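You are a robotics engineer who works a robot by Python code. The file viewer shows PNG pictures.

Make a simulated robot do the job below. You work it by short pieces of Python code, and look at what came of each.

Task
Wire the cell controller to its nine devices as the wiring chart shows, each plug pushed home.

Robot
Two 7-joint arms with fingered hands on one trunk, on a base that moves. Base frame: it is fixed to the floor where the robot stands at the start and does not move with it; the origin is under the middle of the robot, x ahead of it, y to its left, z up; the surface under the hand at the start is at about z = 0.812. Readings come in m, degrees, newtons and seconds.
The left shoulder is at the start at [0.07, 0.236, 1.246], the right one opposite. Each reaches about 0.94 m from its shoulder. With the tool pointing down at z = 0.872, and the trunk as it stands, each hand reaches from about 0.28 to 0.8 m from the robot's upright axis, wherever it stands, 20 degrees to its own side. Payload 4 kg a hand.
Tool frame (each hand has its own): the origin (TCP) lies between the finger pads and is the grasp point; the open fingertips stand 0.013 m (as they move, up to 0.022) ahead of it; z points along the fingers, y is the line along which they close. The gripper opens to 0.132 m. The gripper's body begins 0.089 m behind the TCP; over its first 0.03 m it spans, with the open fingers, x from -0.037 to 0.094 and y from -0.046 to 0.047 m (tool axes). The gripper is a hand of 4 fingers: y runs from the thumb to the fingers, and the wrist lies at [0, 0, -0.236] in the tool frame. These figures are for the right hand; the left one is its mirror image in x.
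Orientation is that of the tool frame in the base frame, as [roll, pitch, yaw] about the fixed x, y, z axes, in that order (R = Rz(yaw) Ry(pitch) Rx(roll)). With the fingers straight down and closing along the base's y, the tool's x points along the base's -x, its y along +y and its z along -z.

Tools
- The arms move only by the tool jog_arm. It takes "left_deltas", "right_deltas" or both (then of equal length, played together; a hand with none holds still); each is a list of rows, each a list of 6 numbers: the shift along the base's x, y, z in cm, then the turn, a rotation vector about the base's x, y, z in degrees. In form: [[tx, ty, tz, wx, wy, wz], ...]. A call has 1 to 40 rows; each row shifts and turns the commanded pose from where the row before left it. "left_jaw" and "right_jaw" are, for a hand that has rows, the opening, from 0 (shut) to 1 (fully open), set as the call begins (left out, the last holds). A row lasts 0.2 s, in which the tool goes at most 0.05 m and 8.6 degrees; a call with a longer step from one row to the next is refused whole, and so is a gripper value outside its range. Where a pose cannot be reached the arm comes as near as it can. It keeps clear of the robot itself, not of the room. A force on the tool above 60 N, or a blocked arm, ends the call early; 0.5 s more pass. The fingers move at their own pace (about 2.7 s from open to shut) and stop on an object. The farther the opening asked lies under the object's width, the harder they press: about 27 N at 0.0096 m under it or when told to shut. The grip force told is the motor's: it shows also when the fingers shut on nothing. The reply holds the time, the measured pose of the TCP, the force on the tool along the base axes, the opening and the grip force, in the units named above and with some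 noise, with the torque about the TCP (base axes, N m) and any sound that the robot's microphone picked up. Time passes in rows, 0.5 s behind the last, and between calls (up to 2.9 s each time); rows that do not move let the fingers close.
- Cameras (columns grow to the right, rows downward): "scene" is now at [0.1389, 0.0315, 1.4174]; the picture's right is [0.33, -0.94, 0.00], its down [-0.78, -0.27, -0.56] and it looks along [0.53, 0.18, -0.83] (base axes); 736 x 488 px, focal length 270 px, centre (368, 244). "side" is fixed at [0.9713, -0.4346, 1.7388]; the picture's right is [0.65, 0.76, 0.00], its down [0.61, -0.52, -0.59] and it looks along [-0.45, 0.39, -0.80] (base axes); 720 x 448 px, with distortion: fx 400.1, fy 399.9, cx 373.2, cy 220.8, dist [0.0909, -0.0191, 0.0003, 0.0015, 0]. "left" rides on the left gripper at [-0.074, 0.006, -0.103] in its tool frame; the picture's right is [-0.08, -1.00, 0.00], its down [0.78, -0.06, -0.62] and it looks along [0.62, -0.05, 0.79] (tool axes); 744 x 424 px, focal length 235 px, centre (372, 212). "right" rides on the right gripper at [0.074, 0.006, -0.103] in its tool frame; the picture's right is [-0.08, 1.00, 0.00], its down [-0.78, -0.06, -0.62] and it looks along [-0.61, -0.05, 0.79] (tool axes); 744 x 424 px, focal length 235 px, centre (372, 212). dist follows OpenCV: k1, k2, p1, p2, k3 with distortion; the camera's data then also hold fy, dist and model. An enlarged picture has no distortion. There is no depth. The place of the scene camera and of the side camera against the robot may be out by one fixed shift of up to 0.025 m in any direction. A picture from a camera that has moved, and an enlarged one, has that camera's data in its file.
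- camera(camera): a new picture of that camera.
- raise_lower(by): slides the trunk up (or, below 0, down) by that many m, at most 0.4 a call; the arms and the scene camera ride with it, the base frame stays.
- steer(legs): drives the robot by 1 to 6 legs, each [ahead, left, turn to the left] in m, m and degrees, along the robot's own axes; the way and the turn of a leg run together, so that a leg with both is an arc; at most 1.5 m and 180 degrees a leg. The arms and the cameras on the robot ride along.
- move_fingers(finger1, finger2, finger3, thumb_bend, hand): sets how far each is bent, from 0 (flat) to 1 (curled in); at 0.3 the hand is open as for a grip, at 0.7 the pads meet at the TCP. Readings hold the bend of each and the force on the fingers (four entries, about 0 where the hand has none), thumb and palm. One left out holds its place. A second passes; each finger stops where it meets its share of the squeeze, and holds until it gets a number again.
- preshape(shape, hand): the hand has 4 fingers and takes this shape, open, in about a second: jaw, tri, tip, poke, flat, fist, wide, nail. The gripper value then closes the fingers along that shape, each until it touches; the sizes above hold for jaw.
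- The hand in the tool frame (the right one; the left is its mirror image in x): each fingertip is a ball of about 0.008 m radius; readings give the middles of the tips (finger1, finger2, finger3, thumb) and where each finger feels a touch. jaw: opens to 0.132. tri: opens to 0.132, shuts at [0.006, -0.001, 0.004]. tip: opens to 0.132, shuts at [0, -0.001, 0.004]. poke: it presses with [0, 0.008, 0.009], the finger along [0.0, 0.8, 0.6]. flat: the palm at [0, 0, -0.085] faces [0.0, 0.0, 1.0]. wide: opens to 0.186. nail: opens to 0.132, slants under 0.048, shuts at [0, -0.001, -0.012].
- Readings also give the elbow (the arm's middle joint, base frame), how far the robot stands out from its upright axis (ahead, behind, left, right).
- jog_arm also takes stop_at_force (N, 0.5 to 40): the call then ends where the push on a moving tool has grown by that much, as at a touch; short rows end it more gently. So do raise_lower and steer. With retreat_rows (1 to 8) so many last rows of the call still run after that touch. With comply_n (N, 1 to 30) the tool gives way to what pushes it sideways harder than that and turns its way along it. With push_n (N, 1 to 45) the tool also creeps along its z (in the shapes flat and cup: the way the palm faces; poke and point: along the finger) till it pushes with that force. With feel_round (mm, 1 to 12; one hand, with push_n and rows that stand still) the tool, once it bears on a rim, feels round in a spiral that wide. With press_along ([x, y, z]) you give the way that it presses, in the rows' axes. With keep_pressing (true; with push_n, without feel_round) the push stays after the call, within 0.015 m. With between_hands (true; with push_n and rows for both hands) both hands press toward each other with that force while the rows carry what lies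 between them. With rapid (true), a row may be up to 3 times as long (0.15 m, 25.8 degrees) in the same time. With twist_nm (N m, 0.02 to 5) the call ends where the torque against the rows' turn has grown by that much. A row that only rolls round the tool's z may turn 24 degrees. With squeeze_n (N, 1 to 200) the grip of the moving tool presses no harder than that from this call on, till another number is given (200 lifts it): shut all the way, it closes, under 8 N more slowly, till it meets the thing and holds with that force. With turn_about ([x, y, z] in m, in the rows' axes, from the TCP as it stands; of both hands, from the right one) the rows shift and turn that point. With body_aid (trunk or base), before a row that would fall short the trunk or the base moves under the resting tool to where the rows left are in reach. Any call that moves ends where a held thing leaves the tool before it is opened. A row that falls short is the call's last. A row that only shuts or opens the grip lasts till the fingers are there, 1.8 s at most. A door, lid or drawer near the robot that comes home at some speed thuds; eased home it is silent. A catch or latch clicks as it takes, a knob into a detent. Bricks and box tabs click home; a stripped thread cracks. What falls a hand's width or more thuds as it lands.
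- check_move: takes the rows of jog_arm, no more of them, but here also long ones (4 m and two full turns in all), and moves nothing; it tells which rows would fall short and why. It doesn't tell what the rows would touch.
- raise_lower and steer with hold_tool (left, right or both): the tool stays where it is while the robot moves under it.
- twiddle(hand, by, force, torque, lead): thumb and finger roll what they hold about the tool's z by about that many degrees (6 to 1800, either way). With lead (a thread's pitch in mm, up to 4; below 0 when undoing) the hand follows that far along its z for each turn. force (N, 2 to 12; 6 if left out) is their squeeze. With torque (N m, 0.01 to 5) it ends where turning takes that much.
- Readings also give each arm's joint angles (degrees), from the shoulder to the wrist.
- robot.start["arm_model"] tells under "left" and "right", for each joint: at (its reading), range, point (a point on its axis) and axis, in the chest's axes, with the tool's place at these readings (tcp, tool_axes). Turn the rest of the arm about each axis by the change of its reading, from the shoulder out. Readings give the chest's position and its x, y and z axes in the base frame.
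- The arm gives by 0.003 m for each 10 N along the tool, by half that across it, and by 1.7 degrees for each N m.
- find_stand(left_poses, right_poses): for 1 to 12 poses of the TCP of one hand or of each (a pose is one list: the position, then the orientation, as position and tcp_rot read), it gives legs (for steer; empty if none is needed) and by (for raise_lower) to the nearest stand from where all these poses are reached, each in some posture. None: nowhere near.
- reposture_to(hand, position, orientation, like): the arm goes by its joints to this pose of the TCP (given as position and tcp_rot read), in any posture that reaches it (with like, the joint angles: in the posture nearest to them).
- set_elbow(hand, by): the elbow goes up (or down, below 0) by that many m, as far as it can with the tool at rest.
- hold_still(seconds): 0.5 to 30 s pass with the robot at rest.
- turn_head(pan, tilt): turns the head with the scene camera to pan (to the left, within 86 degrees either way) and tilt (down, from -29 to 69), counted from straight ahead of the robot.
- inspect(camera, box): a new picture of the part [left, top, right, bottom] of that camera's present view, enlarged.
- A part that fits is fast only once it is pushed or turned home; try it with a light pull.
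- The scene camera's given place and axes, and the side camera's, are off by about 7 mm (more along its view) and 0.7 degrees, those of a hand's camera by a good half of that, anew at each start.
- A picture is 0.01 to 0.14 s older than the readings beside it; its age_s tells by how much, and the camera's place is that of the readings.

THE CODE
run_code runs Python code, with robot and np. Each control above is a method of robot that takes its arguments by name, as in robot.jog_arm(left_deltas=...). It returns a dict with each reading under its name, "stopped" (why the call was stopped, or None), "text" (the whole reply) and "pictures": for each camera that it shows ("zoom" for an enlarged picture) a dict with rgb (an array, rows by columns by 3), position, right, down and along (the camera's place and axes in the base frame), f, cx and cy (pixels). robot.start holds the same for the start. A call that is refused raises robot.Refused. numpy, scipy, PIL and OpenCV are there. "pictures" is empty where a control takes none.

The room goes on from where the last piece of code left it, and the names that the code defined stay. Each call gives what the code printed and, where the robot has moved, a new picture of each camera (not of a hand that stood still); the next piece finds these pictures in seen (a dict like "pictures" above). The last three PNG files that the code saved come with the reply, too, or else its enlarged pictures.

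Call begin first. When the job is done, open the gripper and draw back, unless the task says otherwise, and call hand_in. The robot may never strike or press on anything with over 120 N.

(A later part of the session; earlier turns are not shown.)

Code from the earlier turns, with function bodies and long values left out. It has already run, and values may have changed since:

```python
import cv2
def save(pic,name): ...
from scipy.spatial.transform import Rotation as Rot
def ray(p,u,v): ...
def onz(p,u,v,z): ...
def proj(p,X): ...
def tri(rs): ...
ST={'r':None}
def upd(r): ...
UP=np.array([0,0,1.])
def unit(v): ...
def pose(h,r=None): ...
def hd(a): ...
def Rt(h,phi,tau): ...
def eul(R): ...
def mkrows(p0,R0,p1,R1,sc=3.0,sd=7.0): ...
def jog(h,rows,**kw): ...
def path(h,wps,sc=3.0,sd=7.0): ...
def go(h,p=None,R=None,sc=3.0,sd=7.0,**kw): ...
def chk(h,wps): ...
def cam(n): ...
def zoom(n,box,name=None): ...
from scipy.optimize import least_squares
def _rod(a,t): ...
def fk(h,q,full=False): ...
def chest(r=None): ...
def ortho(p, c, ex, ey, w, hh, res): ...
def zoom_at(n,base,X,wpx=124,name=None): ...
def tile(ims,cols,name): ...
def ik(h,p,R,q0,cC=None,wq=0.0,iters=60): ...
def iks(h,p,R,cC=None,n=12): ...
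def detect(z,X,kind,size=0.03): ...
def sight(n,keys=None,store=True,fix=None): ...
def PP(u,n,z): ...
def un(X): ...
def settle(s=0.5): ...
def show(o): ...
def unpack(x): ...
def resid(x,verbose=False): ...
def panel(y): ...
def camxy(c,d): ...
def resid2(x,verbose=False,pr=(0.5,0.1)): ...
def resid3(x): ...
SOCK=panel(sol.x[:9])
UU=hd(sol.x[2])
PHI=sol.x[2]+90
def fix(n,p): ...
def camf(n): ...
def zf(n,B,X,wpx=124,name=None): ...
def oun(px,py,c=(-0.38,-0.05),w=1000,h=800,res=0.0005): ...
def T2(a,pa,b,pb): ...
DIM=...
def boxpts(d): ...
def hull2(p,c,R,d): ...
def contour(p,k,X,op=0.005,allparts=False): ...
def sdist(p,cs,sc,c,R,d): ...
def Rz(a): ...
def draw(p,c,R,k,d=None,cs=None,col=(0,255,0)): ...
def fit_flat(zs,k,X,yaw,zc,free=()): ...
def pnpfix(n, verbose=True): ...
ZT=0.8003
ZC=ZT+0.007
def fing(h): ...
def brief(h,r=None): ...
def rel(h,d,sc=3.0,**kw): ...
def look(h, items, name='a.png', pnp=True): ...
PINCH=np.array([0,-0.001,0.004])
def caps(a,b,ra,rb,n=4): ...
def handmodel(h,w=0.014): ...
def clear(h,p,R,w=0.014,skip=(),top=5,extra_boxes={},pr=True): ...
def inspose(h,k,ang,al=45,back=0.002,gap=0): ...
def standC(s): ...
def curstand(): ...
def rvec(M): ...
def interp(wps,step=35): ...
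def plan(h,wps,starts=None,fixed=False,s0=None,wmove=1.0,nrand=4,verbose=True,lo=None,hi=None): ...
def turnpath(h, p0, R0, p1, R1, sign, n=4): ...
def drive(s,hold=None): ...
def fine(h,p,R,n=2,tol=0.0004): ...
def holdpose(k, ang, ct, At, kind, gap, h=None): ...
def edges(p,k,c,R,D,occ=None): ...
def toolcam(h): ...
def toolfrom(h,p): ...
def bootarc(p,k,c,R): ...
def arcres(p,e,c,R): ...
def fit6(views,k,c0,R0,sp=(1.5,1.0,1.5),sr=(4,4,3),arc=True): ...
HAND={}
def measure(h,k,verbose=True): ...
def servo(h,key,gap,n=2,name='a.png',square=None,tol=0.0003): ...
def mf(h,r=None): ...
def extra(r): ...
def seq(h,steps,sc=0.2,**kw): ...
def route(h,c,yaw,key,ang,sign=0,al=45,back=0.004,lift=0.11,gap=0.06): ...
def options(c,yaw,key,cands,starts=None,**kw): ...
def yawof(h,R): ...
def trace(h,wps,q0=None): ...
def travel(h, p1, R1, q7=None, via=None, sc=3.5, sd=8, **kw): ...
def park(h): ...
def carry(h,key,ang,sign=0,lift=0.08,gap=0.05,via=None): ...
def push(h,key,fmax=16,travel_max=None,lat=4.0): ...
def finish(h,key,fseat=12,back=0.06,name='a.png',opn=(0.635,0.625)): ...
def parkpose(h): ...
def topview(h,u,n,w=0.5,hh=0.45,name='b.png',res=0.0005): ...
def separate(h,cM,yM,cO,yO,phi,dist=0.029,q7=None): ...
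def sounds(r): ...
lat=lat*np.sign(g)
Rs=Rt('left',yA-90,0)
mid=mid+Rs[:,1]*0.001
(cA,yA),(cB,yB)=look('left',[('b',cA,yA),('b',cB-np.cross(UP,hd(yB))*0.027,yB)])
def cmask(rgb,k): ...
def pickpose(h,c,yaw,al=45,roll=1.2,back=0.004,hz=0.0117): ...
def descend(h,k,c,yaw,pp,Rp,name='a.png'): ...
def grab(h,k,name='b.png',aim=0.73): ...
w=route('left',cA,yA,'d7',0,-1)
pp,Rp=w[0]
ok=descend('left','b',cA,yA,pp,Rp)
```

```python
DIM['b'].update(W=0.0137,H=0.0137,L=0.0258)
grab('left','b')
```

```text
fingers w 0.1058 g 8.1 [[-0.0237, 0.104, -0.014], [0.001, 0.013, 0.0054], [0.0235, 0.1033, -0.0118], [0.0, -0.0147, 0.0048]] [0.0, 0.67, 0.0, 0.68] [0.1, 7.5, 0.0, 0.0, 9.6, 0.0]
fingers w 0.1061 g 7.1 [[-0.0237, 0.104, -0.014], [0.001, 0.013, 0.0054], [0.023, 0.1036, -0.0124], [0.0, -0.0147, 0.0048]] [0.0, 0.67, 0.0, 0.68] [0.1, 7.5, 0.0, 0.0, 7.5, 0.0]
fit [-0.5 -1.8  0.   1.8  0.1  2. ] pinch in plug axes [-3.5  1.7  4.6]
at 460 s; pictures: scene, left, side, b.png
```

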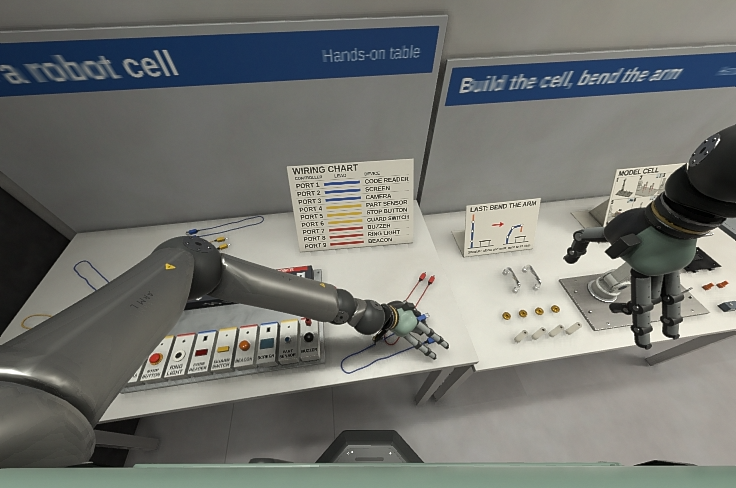

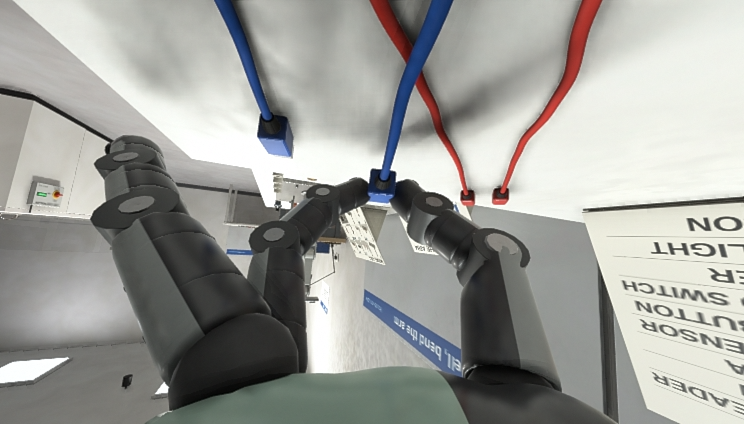

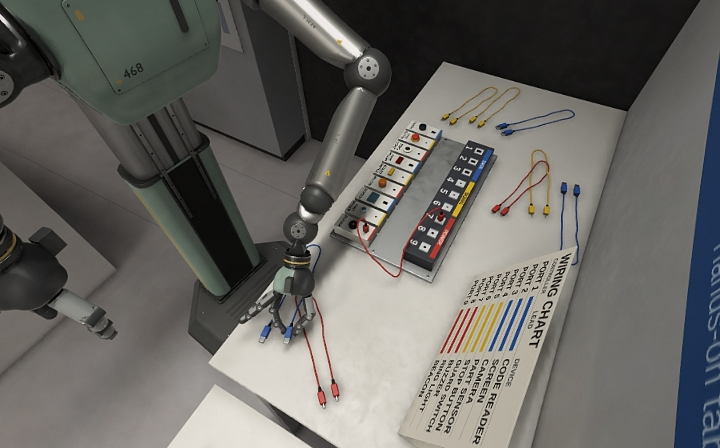

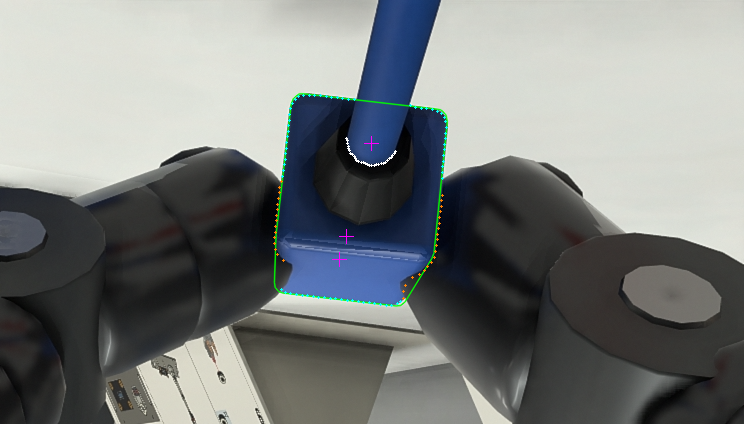

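```python
for aim in [0.76,0.8,0.86]:
    r=upd(robot.move_fingers(finger2=aim,thumb_bend=aim,hand='left')); extra(r); settle(0.5); fing('left')
pt,Rtt,c,Rw,x,im=measure('left','b'); print(x); save({'rgb':im},'a.png')
```

```text
fingers w 0.1006 g 12.0 [[-0.0237, 0.104, -0.014], [0.0, 0.0168, 0.0062], [0.0232, 0.1034, -0.0138], [0.0004, -0.0091, 0.0018]] [0.0, 0.64, 0.0, 0.69] [0.0, 12.1, 0.0, 0.1, 12.1, 0.0]
fingers w 0.0969 g 10.8 [[-0.0237, 0.104, -0.014], [-0.0006, 0.0216, 0.0071], [0.0232, 0.1034, -0.0138], [-0.0002, -0.0049, -0.0001]] [0.0, 0.62, 0.0, 0.7] [0.0, 11.0, 0.0, 0.0, 11.0, 0.0]
fingers w 0.0931 g 10.2 [[-0.0237, 0.104, -0.014], [0.0006, 0.0239, 0.0078], [0.0232, 0.1034, -0.0136], [0.0, -0.0006, -0.0017]] [0.0, 0.6, 0.0, 0.73] [0.0, 10.2, 0.0, 0.0, 10.2, 0.0]
Traceback (most recent call last):
  File "code62", line 4, in <module>
    pt,Rtt,c,Rw,x,im=measure('left','b'); print(x); save({'rgb':im},'a.png')
                     ~~~~~~~^^^^^^^^^^^^
  File "code39", line 5, in measure
    z=ap(zf(h,B,pt+Rtt@ct,124)); c,Rw,x,ims=fit6([z],k,pt+Rtt@ct,Rtt@At,sp=(0.7,1.0,1.5))
                                            ~~~~^^^^^^^^^^^^^^^^^^^^^^^^^^^^^^^^^^^^^^^^^
  File "code38", line 29, in fit6
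    x=least_squares(f,x).x
      ~~~~~~~~~~~~~^^^^^
  File "code38", line 28, in f
    return np.r_[np.concatenate(o),x[:3]/sp,x[3:]/sr]
                 ~~~~~~~~~~~~~~^^^
ValueError: need at least one array to concatenate
at 465 s; pictures: scene, left, side, 1339_zoom.png
```

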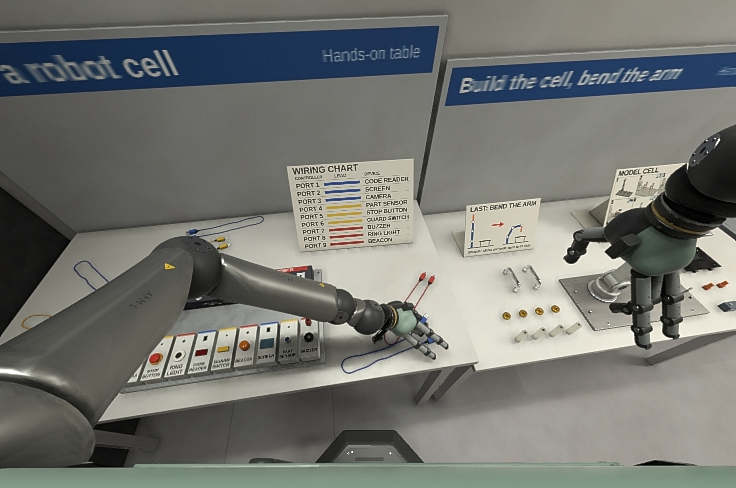

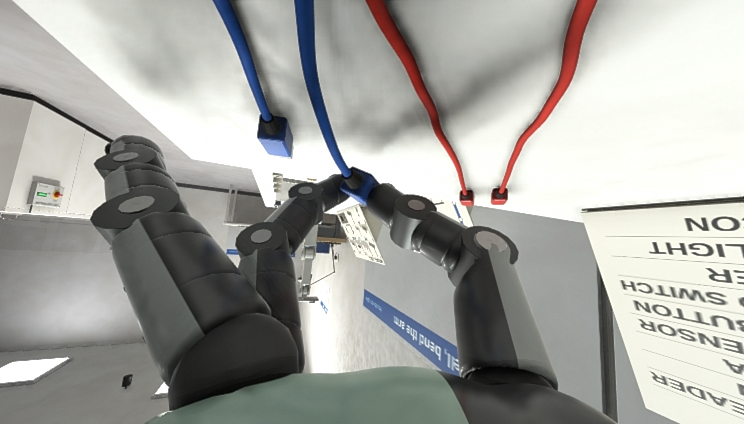

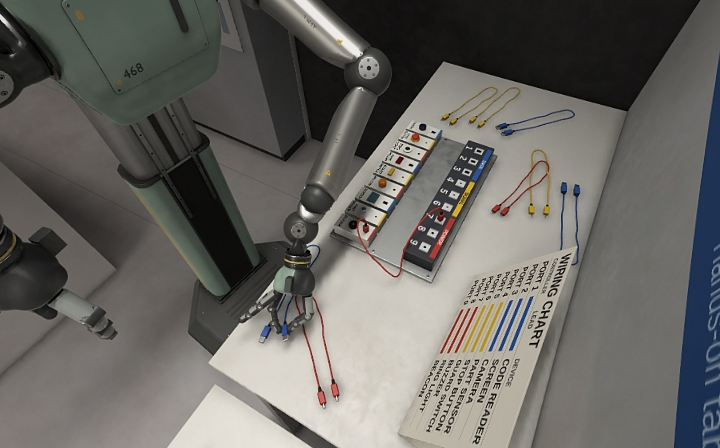

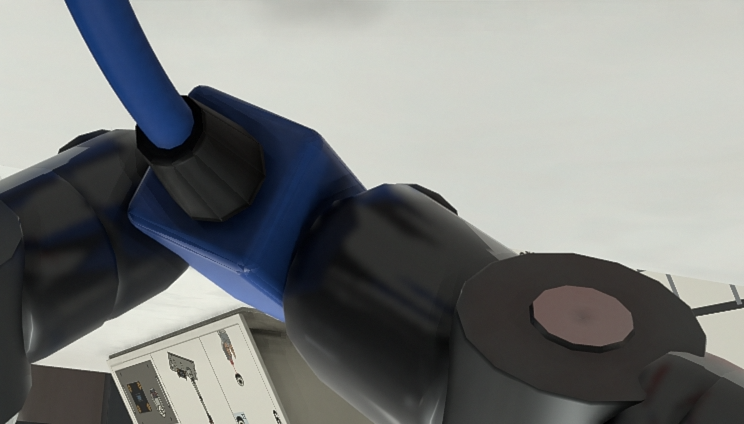

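```python
r=jog('left',[[0,0,-0.3,0,0,0]]*5+[[0,0,-0.1,0,0,0]]*14,stop_at_force=2); brief('left')
r=upd(robot.move_fingers(finger2=0.55,thumb_bend=0.64,hand='left')); extra(r); fing('left')
r=rel('left',UP*0.06,sc=0.8)
r=upd(robot.preshape(shape='tip',hand='left'))
r=travel('left',PP(0.52,-0.15,0.97),Rt('left',PHI-90+260,20),jaw=0.7); settle(); brief('left')
(cA,yA),(cB,yB)=look('left',[('b',cA,yA),('b',cB,yB)])
```

```text
>> stopped in row 17 (left hand): the force on the tool changed by as much as was asked; the commanded pose now lies on the row's line, as far along as the tool got
left t 469.2 unz [ 0.5395 -0.1836  0.8152] rot [178.7, -45.0, -49.0] F [0.4, 0.5, 1.8] w 0.093 g 10.9 q [62, 11, -123, 82, 0, -20, -11]
fingers w 0.1111 g 0.0 [[-0.0237, 0.104, -0.014], [0.0005, 0.0319, 0.0046], [0.0232, 0.1034, -0.0136], [-0.0003, -0.0185, 0.003]] [0.0, 0.55, 0.0, 0.64] [0.0, 0.0, 0.0, 0.0, 0.0, 0.0]
   >> left hand out of reach, approached as far as the arm can: row 12 (row 12: joint 2 at its end (1 is at the shoulder); short by 0.008 m and 6.0 degrees)
left t 478.1 unz [ 0.5231 -0.1528  0.9629] rot [175.6, 16.6, 6.3] F [0.4, -0.7, 0.6] w 0.0915 g 0.0 q [90, -22, -131, 45, -61, 44, 68]
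pnp left 1 shift(u,n,z) mm [ 0.14 -0.55 -0.68] rot [-0.04  0.02  0.02]
b [ 0.5452 -0.1904  0.8073] yaw -34.8 panel 33.9 err 0.05
b [ 0.563  -0.2405  0.8073] yaw -58.1 panel 10.5 err 0.24
at 478 s; pictures: scene, left, side, a.png
```

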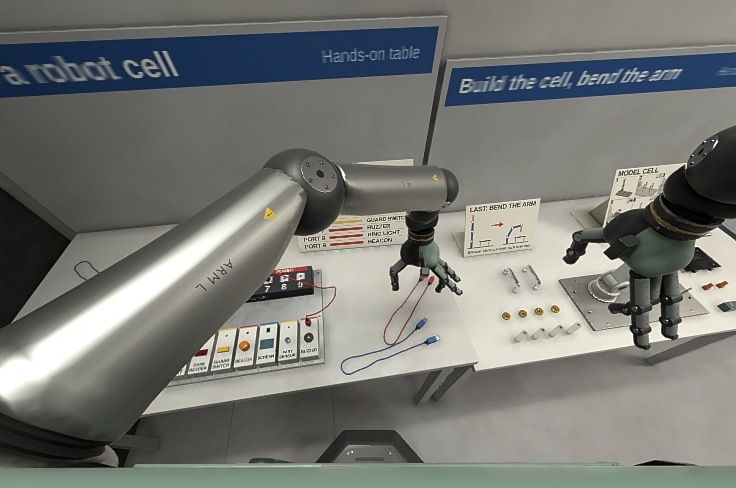

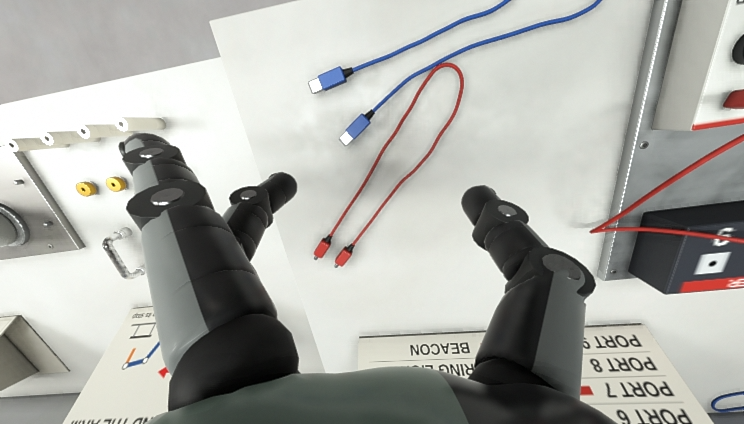

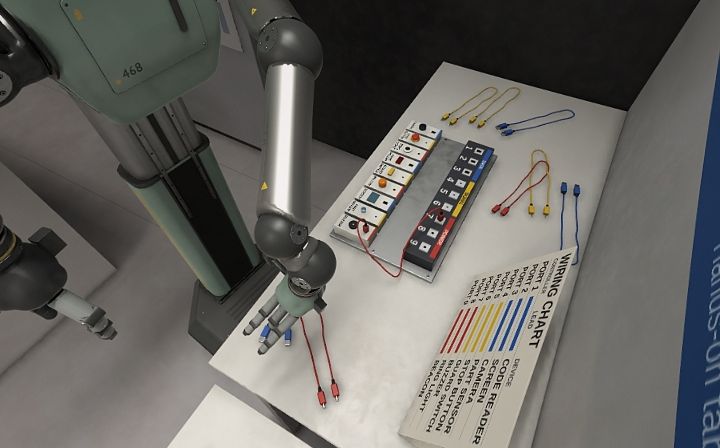

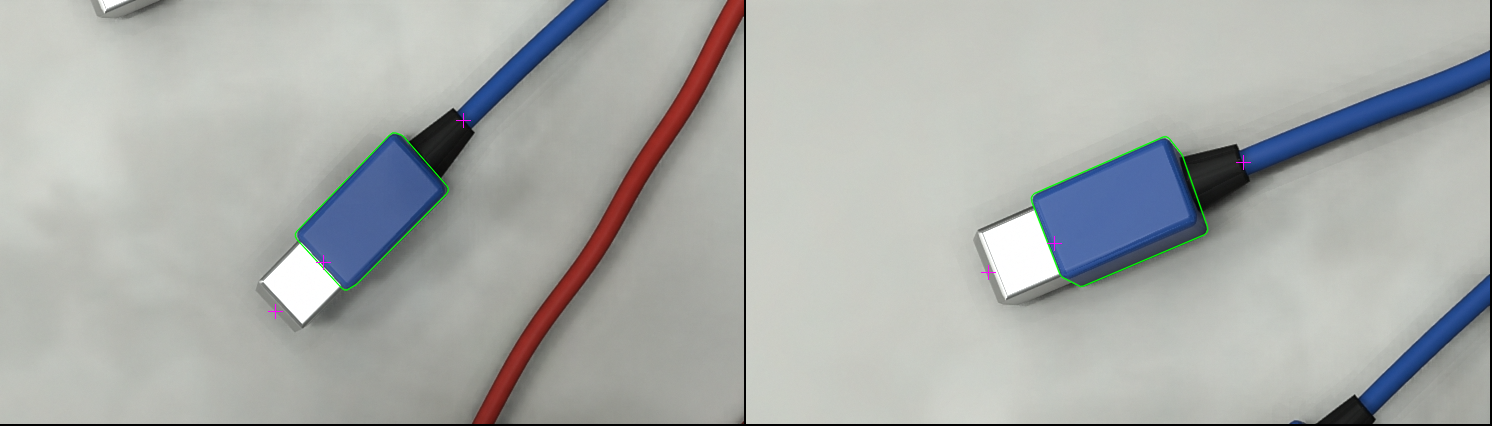

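```python
def inhand(h,k,name='b.png'):
    ct,At=HAND[h]; B=camf(h); pt,Rtt=toolfrom(h,B); z=zf(h,B,pt+Rtt@ct,124)
    try:
        c,Rw,x,ims=fit6([z],k,pt+Rtt@ct,Rtt@At,sp=(1.0,1.5,1.5)); HAND[h]=(Rtt.T@(c-pt),Rtt.T@Rw)
        print('fit',x.round(1),'pinch in plug axes',(HAND[h][1].T@(PINCH-HAND[h][0])*1000).round(1)); save({'rgb':ims[0]},name)
    except Exception as e: print('fit failed',e); save(z,name)
def grab(h,k,name='b.png'):
    r=jog(h,[[0]*6]*4+[[0,0,0.3,0,0,0]]*3+[[0,0,0.5,0,0,0]]*4+[[0]*6]*3,jaw=0.0); fing(h)
    settle(1); fing(h)
    r=upd(robot.move_fingers(finger1=0,finger3=0,hand=h)); extra(r); settle(0.5); fing(h)
    inhand(h,k,name)
w=route('left',cA,yA,'d7',0,-1); pp,Rp=w[0]
r=travel('left',pp+UP*0.12,Rp,q7=5,jaw=0.18); brief('left'); chk('left',w)
ok=descend('left','b',cA,yA,pp,Rp); brief('left'); print(ok)
if ok: grab('left','b')
```

```text
left t 481.7 unz [ 0.5399 -0.195   0.9349] rot [178.6, -44.8, -33.9] F [-0.2, 0.4, 0.6] w 0.0232 g 0.1 q [83, 6, -129, 105, -10, -44, 25]
every row is in reach
left fingertips at the last pose, as now bent (base frame): [[0.527, 0.078, 0.891], [0.451, 0.055, 0.865], [0.518, 0.112, 0.861], [0.412, 0.041, 0.867]]
seen off [ 0.2 -0.8 -0.2  0.2 -0.   0.9] lateral fix 0.6 height 20.4
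   >> stopped in row 13 (left hand): the force on the tool changed by as much as was asked; the commanded pose now lies on the row's line, as far along as the tool got
touch dz mm 1.0
F [-0.1  0.1  2.1] [0.0, 0.1, 0.0, 0.0, 2.4, 0.1] [None, None, None, [-0.0044, -0.0237, 0.0133]]
left t 492.5 unz [ 0.5399 -0.1943  0.8157] rot [178.3, -45.0, -33.6] F [1.0, -0.4, 2.7] w 0.0238 g 0.0 q [61, 8, -126, 86, 4, -37, 1]
True
tip w 0.0096 g 12.5 [[-0.0227, 0.0774, 0.0036], [0.0001, 0.0109, 0.005], [0.0229, 0.0882, -0.001], [-0.0002, -0.0148, 0.0032]] [0.26, 0.68, 0.15, 0.66] [0.0, 12.5, 0.1, 0.1, 12.6, 0.0]
tip w 0.0096 g 12.5 [[-0.0227, 0.0774, 0.0036], [0.0001, 0.0109, 0.005], [0.0229, 0.0882, -0.001], [-0.0002, -0.0148, 0.0032]] [0.26, 0.68, 0.15, 0.66] [0.1, 12.6, 0.1, 0.0, 12.7, 0.0]
fingers w 0.106 g 12.5 [[-0.0225, 0.1029, -0.0135], [0.0001, 0.0109, 0.005], [0.023, 0.1021, -0.0131], [-0.0002, -0.0148, 0.0032]] [0.01, 0.68, 0.02, 0.66] [0.1, 12.6, 0.0, 0.1, 12.6, 0.1]
fit [ 0.4 -0.3  0.7  0.9 -0.5  1.9] pinch in plug axes [-4.4  0.1  4.1]
at 499 s; pictures: scene, left, side, a.png, b.png
```

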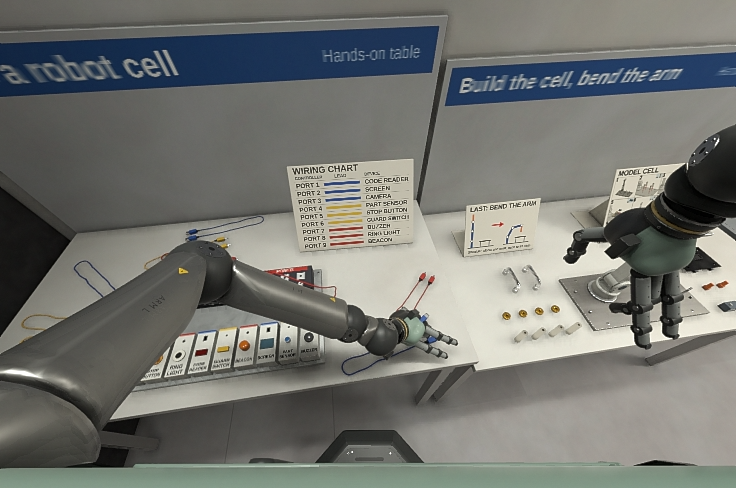

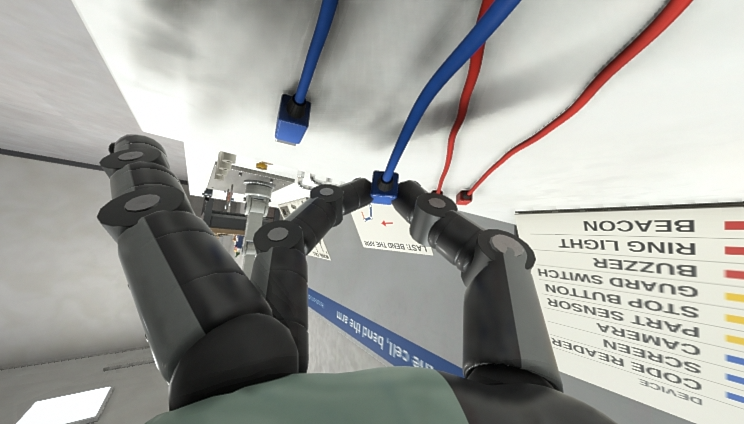

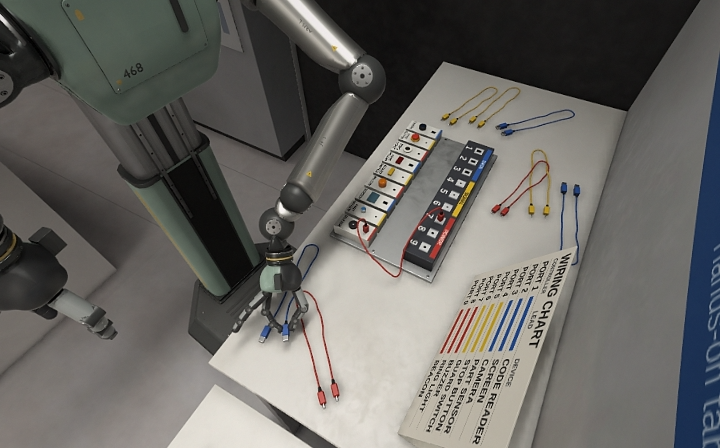

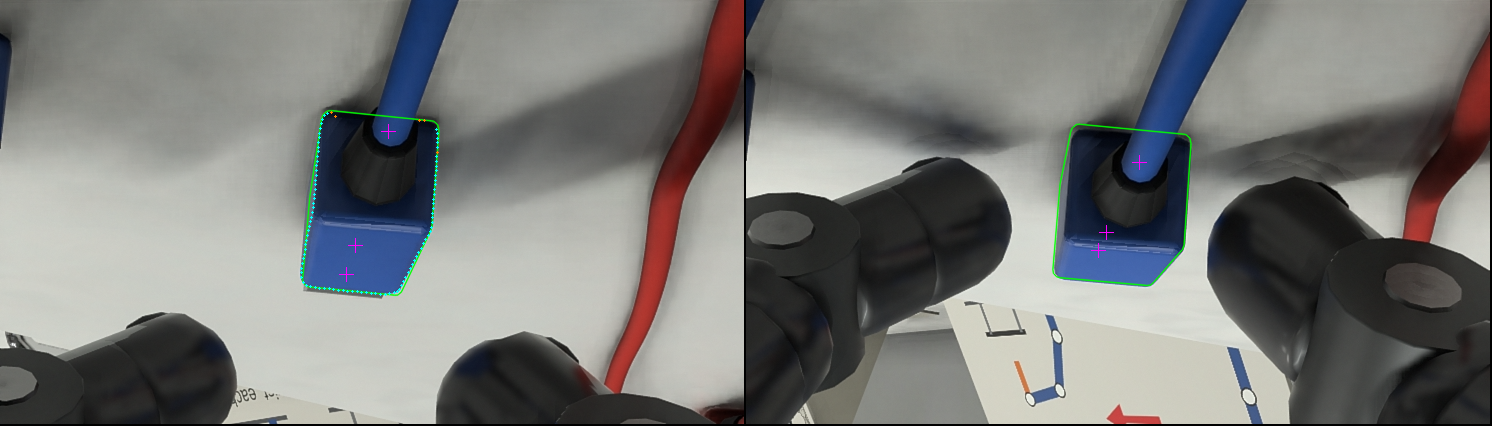

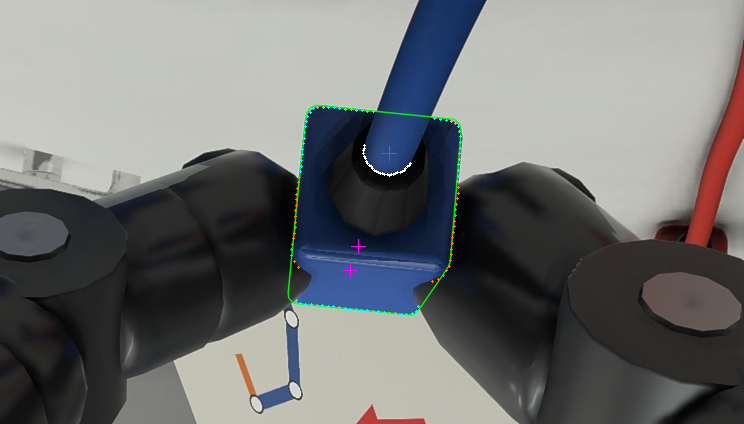

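```python
h='left'; ct,At=HAND[h]; p0,R0=pose(h); p1,R1=holdpose('d7',0,ct,At,'b',0.05,h)
pa=p0+UP*0.12-UU*0.04; pb=p1+UP*0.08
W=turnpath(h,pa,R0,pb,R1,-1,6)
r=jog(h,path(h,[(pa,R0)]+W[:4],sc=2,sd=6)); settle(1); brief(h)
z=zoom('scene',[230,230,490,400],'a.png')
```

```text
left t 506.1 unz [ 0.2381 -0.1733  0.9867] rot [139.3, 19.6, 53.4] F [-0.6, 1.1, 0.2] w 0.1061 g 12.2 q [73, 70, -107, 120, -24, 1, 86]
at 506 s; pictures: scene, left, side, a.png
```

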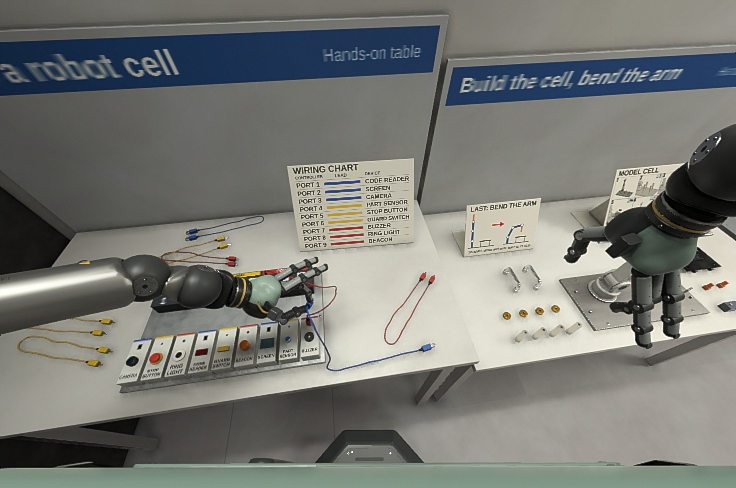

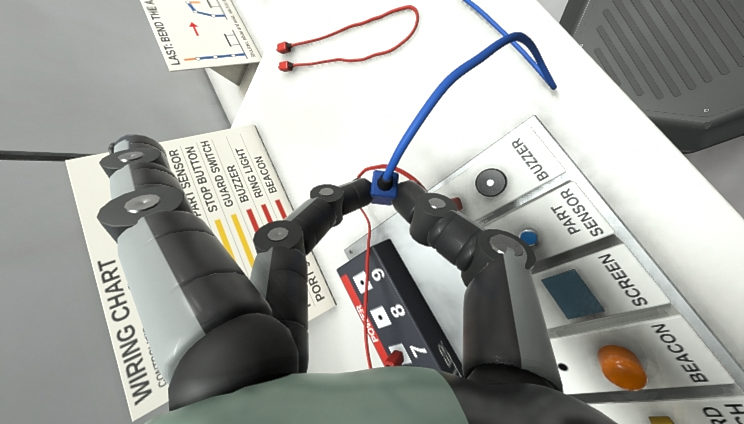

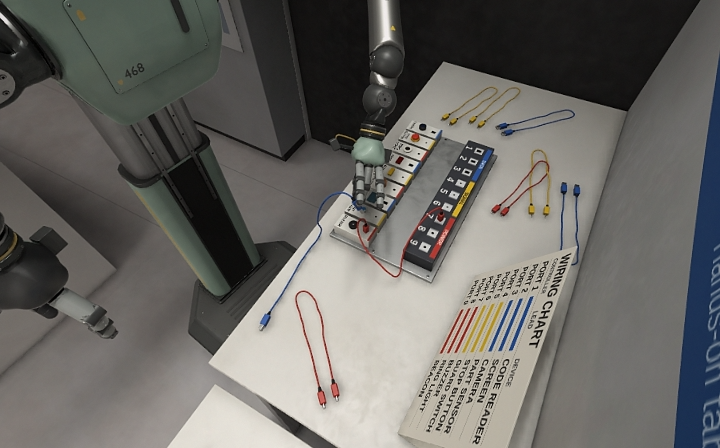

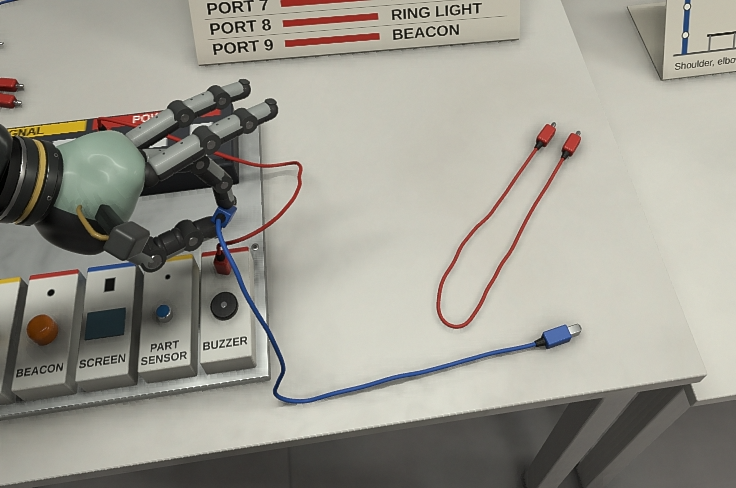

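```python
r=jog(h,path(h,W[4:]+[(p1,R1)],sc=2,sd=6)); settle(1); brief(h); fing(h)
e=servo(h,'d7',0.014,n=1); e=servo(h,'d7',0.004,n=3,tol=0.0004); clear(h,*pose(h))
z=zoom('scene',[230,260,450,400],'b.png')
```

```text
left t 510.4 unz [ 0.1051 -0.1599  0.9173] rot [177.6, 45.4, 107.8] F [0.7, 0.2, 0.2] w 0.1061 g 12.5 q [66, 73, -106, 97, -29, 28, 120]
fingers w 0.1061 g 12.5 [[-0.0225, 0.1029, -0.0135], [0.0001, 0.0109, 0.005], [0.023, 0.1021, -0.0131], [-0.0002, -0.0148, 0.0032]] [0.01, 0.68, 0.02, 0.66] [0.0, 12.5, 0.0, 0.0, 12.6, 0.1]
pnp left 4 shift(u,n,z) mm [ 0.32  0.77 -0.38] rot [0.03 0.01 0.03]
fit d [-1.2  0.   0.5  0.6 -1.7  0.7] tip err mm [-0.75 -0.15 38.86] tilt u,n [-1.9 -0.8] twist -4.7
fit d [-0.4  0.   0.   0.3  0.8  0.3] tip err mm [ 0.06  0.58 14.37] tilt u,n [ 0.9 -0.2] twist -0.1
pnp left 4 shift(u,n,z) mm [-0.34  0.45  0.19] rot [ 0.08 -0.01  0.03]
fit d [-0.3 -0.   0.1 -0.  -0.3 -0.1] tip err mm [-0.28  0.65 14.65] tilt u,n [ 0.6 -0.1] twist -0.0
fit d [-0.1  0.1  0.2  0.1 -0.6  0.5] tip err mm [-0.46 -0.72  3.54] tilt u,n [-0.5 -0.6] twist -0.2
fit d [-0.1 -0.1  0.  -0.2 -0.  -0.7] tip err mm [-0.58  1.04  3.79] tilt u,n [-0.4  0.6] twist 0.0
fit d [-0.1 -0.1  0.1  0.  -0.3 -0.4] tip err mm [0.12 0.11 4.17] tilt u,n [-0.2  0.9] twist 0.0
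clear: ctrl/outer 18.6, feat7/ttip 19.9, dev7/ttip 21.4, feat6/thumb 21.6, feat6/ttip 22.3
at 516 s; pictures: scene, left, side, a.png, b.png
```

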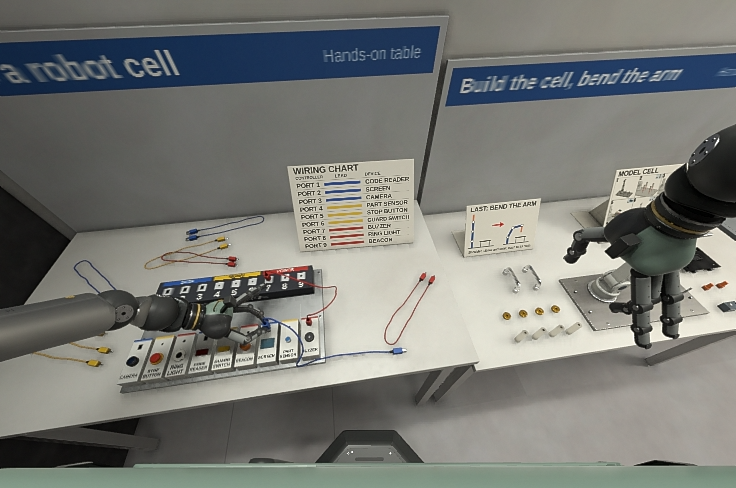

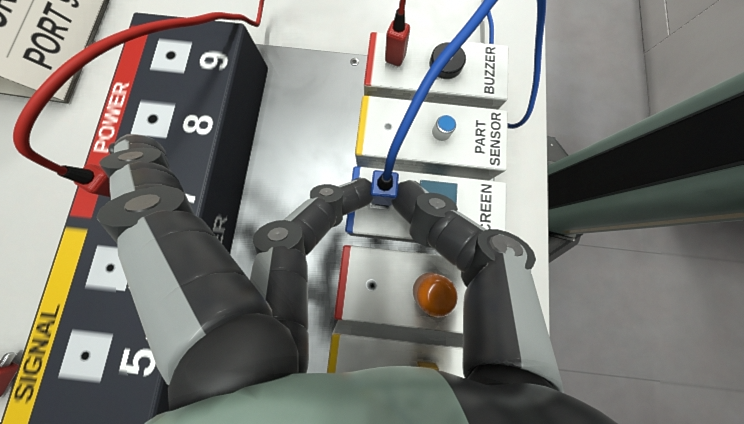

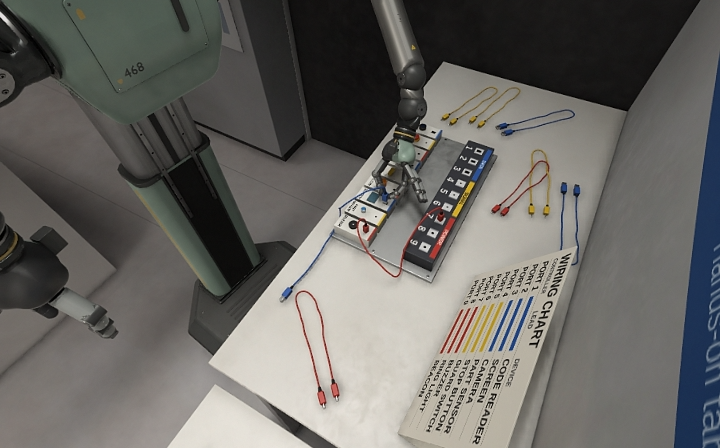

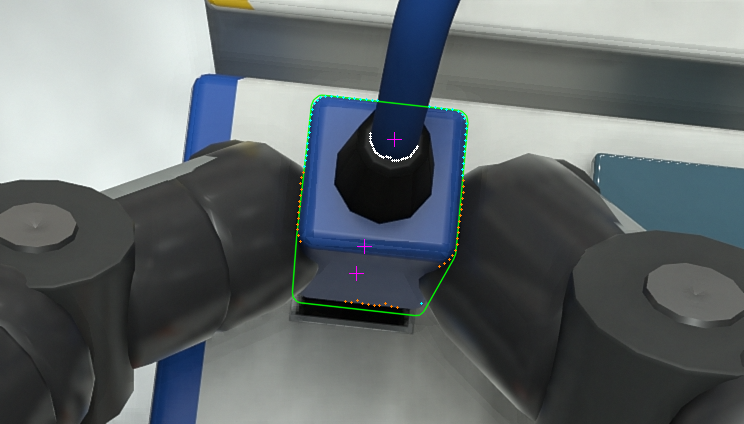

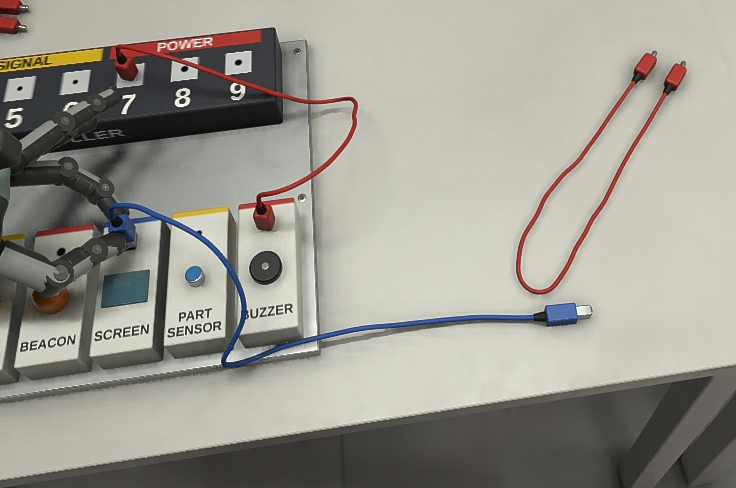

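```python
DIM['b'].update(W=0.0139,H=0.0139,L=0.026)
def occluders(h,pt,Rtt):
    ft=np.array(ST['r'][h+'_fingertips']); f=ft[1].copy(); t=ft[3].copy(); f[0]=t[0]=0
    L=caps(f,f+[0,0.016,-0.017],0.0088,0.009,4)+caps(t,t+[0,-0.010,-0.019],0.0104,0.0108,4)
    return [(pt+Rtt@c,r) for c,r in L]
def fit6(views,k,c0,R0,sp=(1.5,1.0,1.5),sr=(4,4,3),arc=True,occ=None,x0=None):
    x=np.zeros(6) if x0 is None else np.array(x0,float); mk=lambda x:(c0+R0@x[:3]/1000,R0@Rot.from_rotvec(np.radians(x[3:])).as_matrix())
    rob=lambda r:np.sign(r)*np.sqrt(np.log1p(r*r))
    for it,D in enumerate((0.003,0.0018,0.0012,0.001,0.001)):
        c,R=mk(x); E=[]
        for p in views:
            e,dk,sc=edges(p,k,c,R,D)
            if occ is not None and len(e):
                d=p['along']+((e[:,0]-p['cx'])/p['f'])[:,None]*p['right']+((e[:,1]-p['cy'])/p['f'])[:,None]*p['down']; d/=np.linalg.norm(d,axis=1)[:,None]
                dk=np.any([np.linalg.norm(np.cross(d,o-p['position']),axis=1)<r for o,r in occ],axis=0)
            E.append((p,e,dk,sc))
        A=bootarc(views[0],k,c,R) if arc and it>0 else np.zeros((0,2))
        def f(x):
            c,R=mk(x); o=[np.zeros(0)]
            for p,e,dk,sc in E:
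                if len(e)==0: continue
                r=sdist(p,e,sc,c,R,DIM[k])-0.5/sc*1000; sg=max(0.12,1.0/sc*1000)*(3 if it==0 else 1)
                r=rob(r/sg); r=np.where(dk&(r<0),r*0.15,r); o.append(r*0.6)
            if len(A): o.append(rob(arcres(views[0],A,c,R)/0.2)*0.7)
            return np.r_[np.concatenate(o),x[:3]/sp,x[3:]/sr]
        x=least_squares(f,x).x
    c,R=mk(x); ims=[]
    for j,(p,e,dk,sc) in enumerate(E):
        im=draw(p,c,R,k)
        for q,b in zip(e,dk): cv2.circle(im,(int(q[0]),int(q[1])),1,(0,255,255) if not b else (255,128,0),-1)
        if j==0:
            for q in A: cv2.circle(im,(int(q[0]),int(q[1])),1,(255,255,255),-1)
        ims.append(im)
    return c,R,x,ims
HAND0={}; XL={}
def inhand(h,k,name='b.png'):
    ct,At=HAND[h]; B=camf(h); pt,Rtt=toolfrom(h,B); z=zf(h,B,pt+Rtt@ct,124)
    c,Rw,x,ims=fit6([z],k,pt+Rtt@ct,Rtt@At,sp=(0.5,1.5,1.5),occ=occluders(h,pt,Rtt)); HAND[h]=HAND0[h]=(Rtt.T@(c-pt),Rtt.T@Rw); XL[h]=None
    print('fit',x.round(1),'pinch in plug axes',(HAND[h][1].T@(PINCH-HAND[h][0])*1000).round(1)); save({'rgb':ims[0]},name)
def measure(h,k,verbose=True):
    ap,n=pnpfix(h,verbose); B=ap(camf(h)); pt,Rtt=toolfrom(h,B); ct,At=HAND0[h]
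    z=ap(zf(h,B,pt+Rtt@ct,124)); c,Rw,x,ims=fit6([z],k,pt+Rtt@ct,Rtt@At,sp=(0.3,1.0,1.5),sr=(3,4,2),occ=occluders(h,pt,Rtt),x0=XL.get(h))
    HAND[h]=(Rtt.T@(c-pt),Rtt.T@Rw); XL[h]=x
    return pt,Rtt,c,Rw,x,ims[0]
HAND0[h]=(ct,At); XL[h]=None
e=servo(h,'d7',0.004,n=2,tol=0.0004)
```

```text
pnp left 5 shift(u,n,z) mm [-1.16  0.73  0.04] rot [ 0.04 -0.02  0.05]
fit d [ 0.2 -0.1  0.  -0.4 -1.  -0.2] tip err mm [1.6  0.33 1.89] tilt u,n [0.8 1.4] twist 1.2
fit d [ 0.2 -0.1  0.  -0.1 -1.  -0.2] tip err mm [0.08 0.03 3.88] tilt u,n [ 0.2 -0.1] twist -0.1
at 518 s; pictures: scene, side, a.png
```

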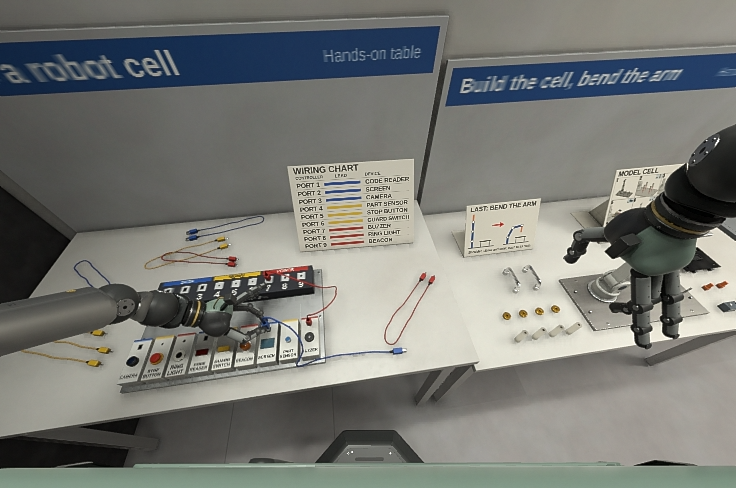

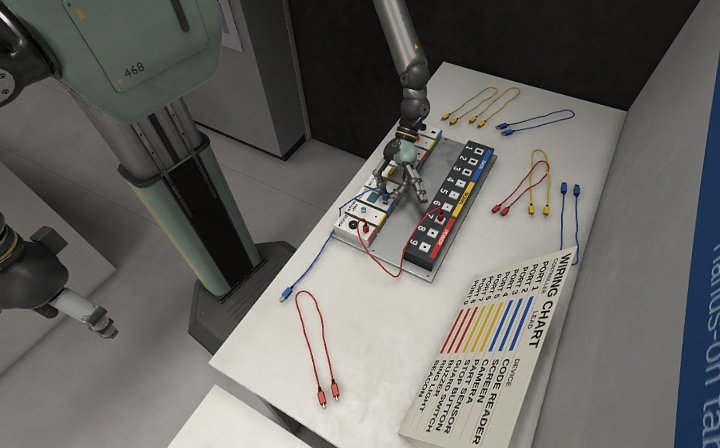

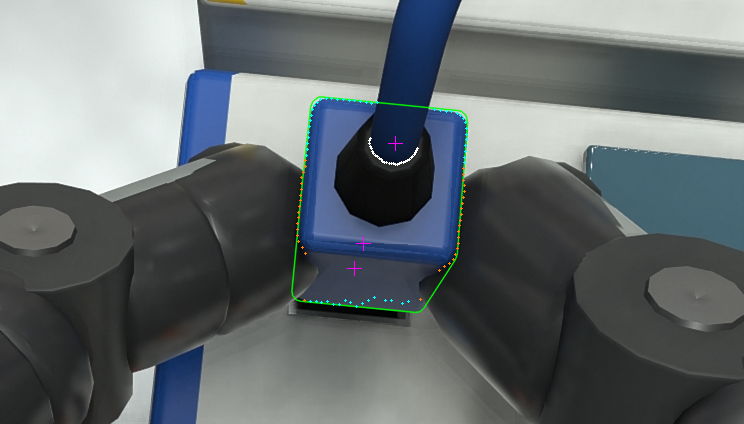

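```python
print('snap',push(h,'d7',fmax=17))
pt,Rtt,c,Rw,x,im=measure(h,'b'); print(x,(un(c+Rw[:,0]*0.013)-un(SOCK['d7']))*1000); save({'rgb':im},'a.png')
```

```text
>> heard: snap
2.0/2.0:(-0.2,-0.1,-0.3) 4.0/4.4:(0.2,0.3,0.0) 6.0/5.8:(0.0,0.1,0.2) 8.0/7.7:(-0.3,0.6,2.1) 9.4/7.8:(-0.2,-0.0,3.6) 10.8/10.4:(-0.9,-0.1,4.0) 12.2/10.9:(-0.1,0.4,3.2) 13.6/12.2:(-1.1,-0.2,5.3) 15.0/12.6:(-0.9,0.3,6.3) 16.4/14.2:(-1.7,-0.4,8.1) 17.8/14.5:(-1.8,-0.3,10.4) 19.2/16.4:(-1.7,-0.6,10.7) 20.6/17.4:(-1.8,-0.3,9.1)
fingers w 0.1059 g 14.0 [[-0.0225, 0.1029, -0.0135], [0.0001, 0.0109, 0.005], [0.023, 0.1021, -0.0131], [-0.0002, -0.0148, 0.0032]] [0.01, 0.68, 0.02, 0.66] [0.1, 13.6, 0.1, 0.0, 14.1, 0.0]
snap True
pnp left 6 shift(u,n,z) mm [-0.17  0.57  0.29] rot [ 0.04  0.01 -0.06]
[ 0.0883 -0.1917  0.1154 -0.2471 -1.0721 -0.474 ] [ 0.3759  0.6455 -0.7831]
at 533 s; pictures: scene, left, side, a.png
```

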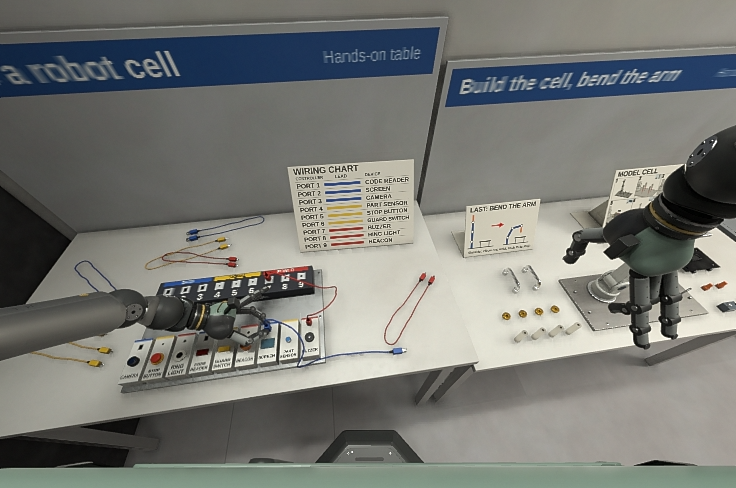

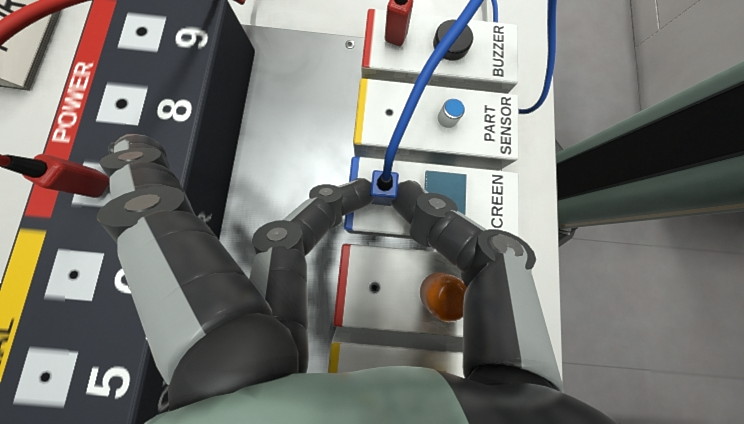

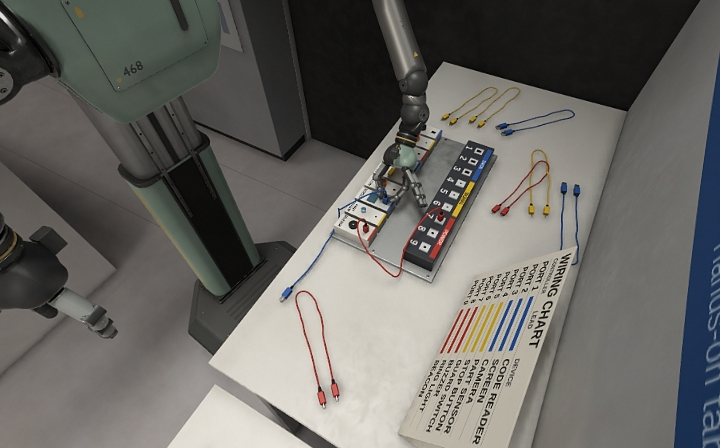

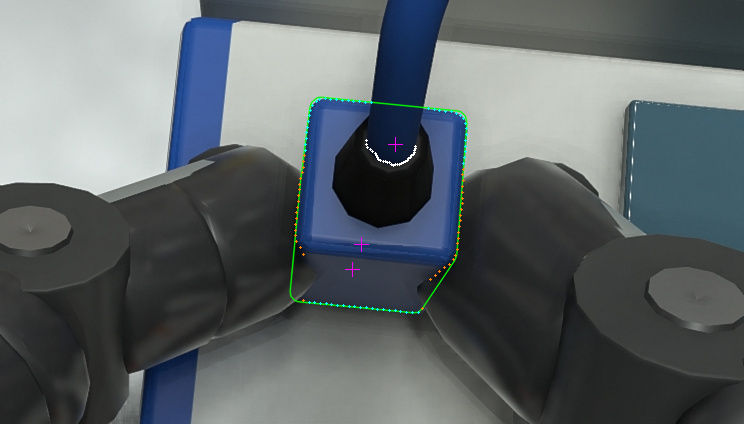

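```python
finish(h,'d7',name='c.png')
r=rel(h,UP*0.09); r=upd(robot.preshape(shape='tip',hand=h))
r=travel(h,PP(0.44,-0.21,1.0),Rt(h,PHI-90+290,20)); r=go(h,PP(0.44,-0.21,0.96),None); settle(); brief(h)
(cB,yB),=look(h,[('b',PP(0.45,-0.25,ZC),PHI-90)])
topview(h,0.36,-0.15,0.5,0.4)
```

```text
Fz 9.3 11.5 12.0 13.8 | 10.2 5.5 3.3 0.5 -3.2 | 1.1
[0.0, 0.1, 0.0, 0.0, 0.0, 0.1]
left t 551.6 unz [ 0.0529 -0.1632  0.9597] rot [177.8, 46.6, 111.8] F [1.1, 0.1, -0.2] w 0.1143 g 0.1 q [67, 82, -103, 99, -32, 33, 119]
pnp left 6 shift(u,n,z) mm [ 0.18 -0.35  0.23] rot [-0.   -0.07 -0.03]
pnp scene 9 shift(u,n,z) mm [ 1.43 -0.21 -0.35] rot [ 0.02 -0.04 -0.01]
left t 559.1 unz [ 0.4403 -0.2075  0.9592] rot [-179.9, 19.9, 41.7] F [0.9, -0.6, 0.0] w 0.1318 g 0.0 q [85, 7, -107, 83, -67, 16, 105]
pnp left 4 shift(u,n,z) mm [ 0.29  0.67 -0.07] rot [-0.   -0.02  0.  ]
b [ 0.4602 -0.257   0.8073] yaw -71.0 panel 357.7 err 0.12
at 559 s; pictures: scene, left, side, c.png, a.png, b.png
```

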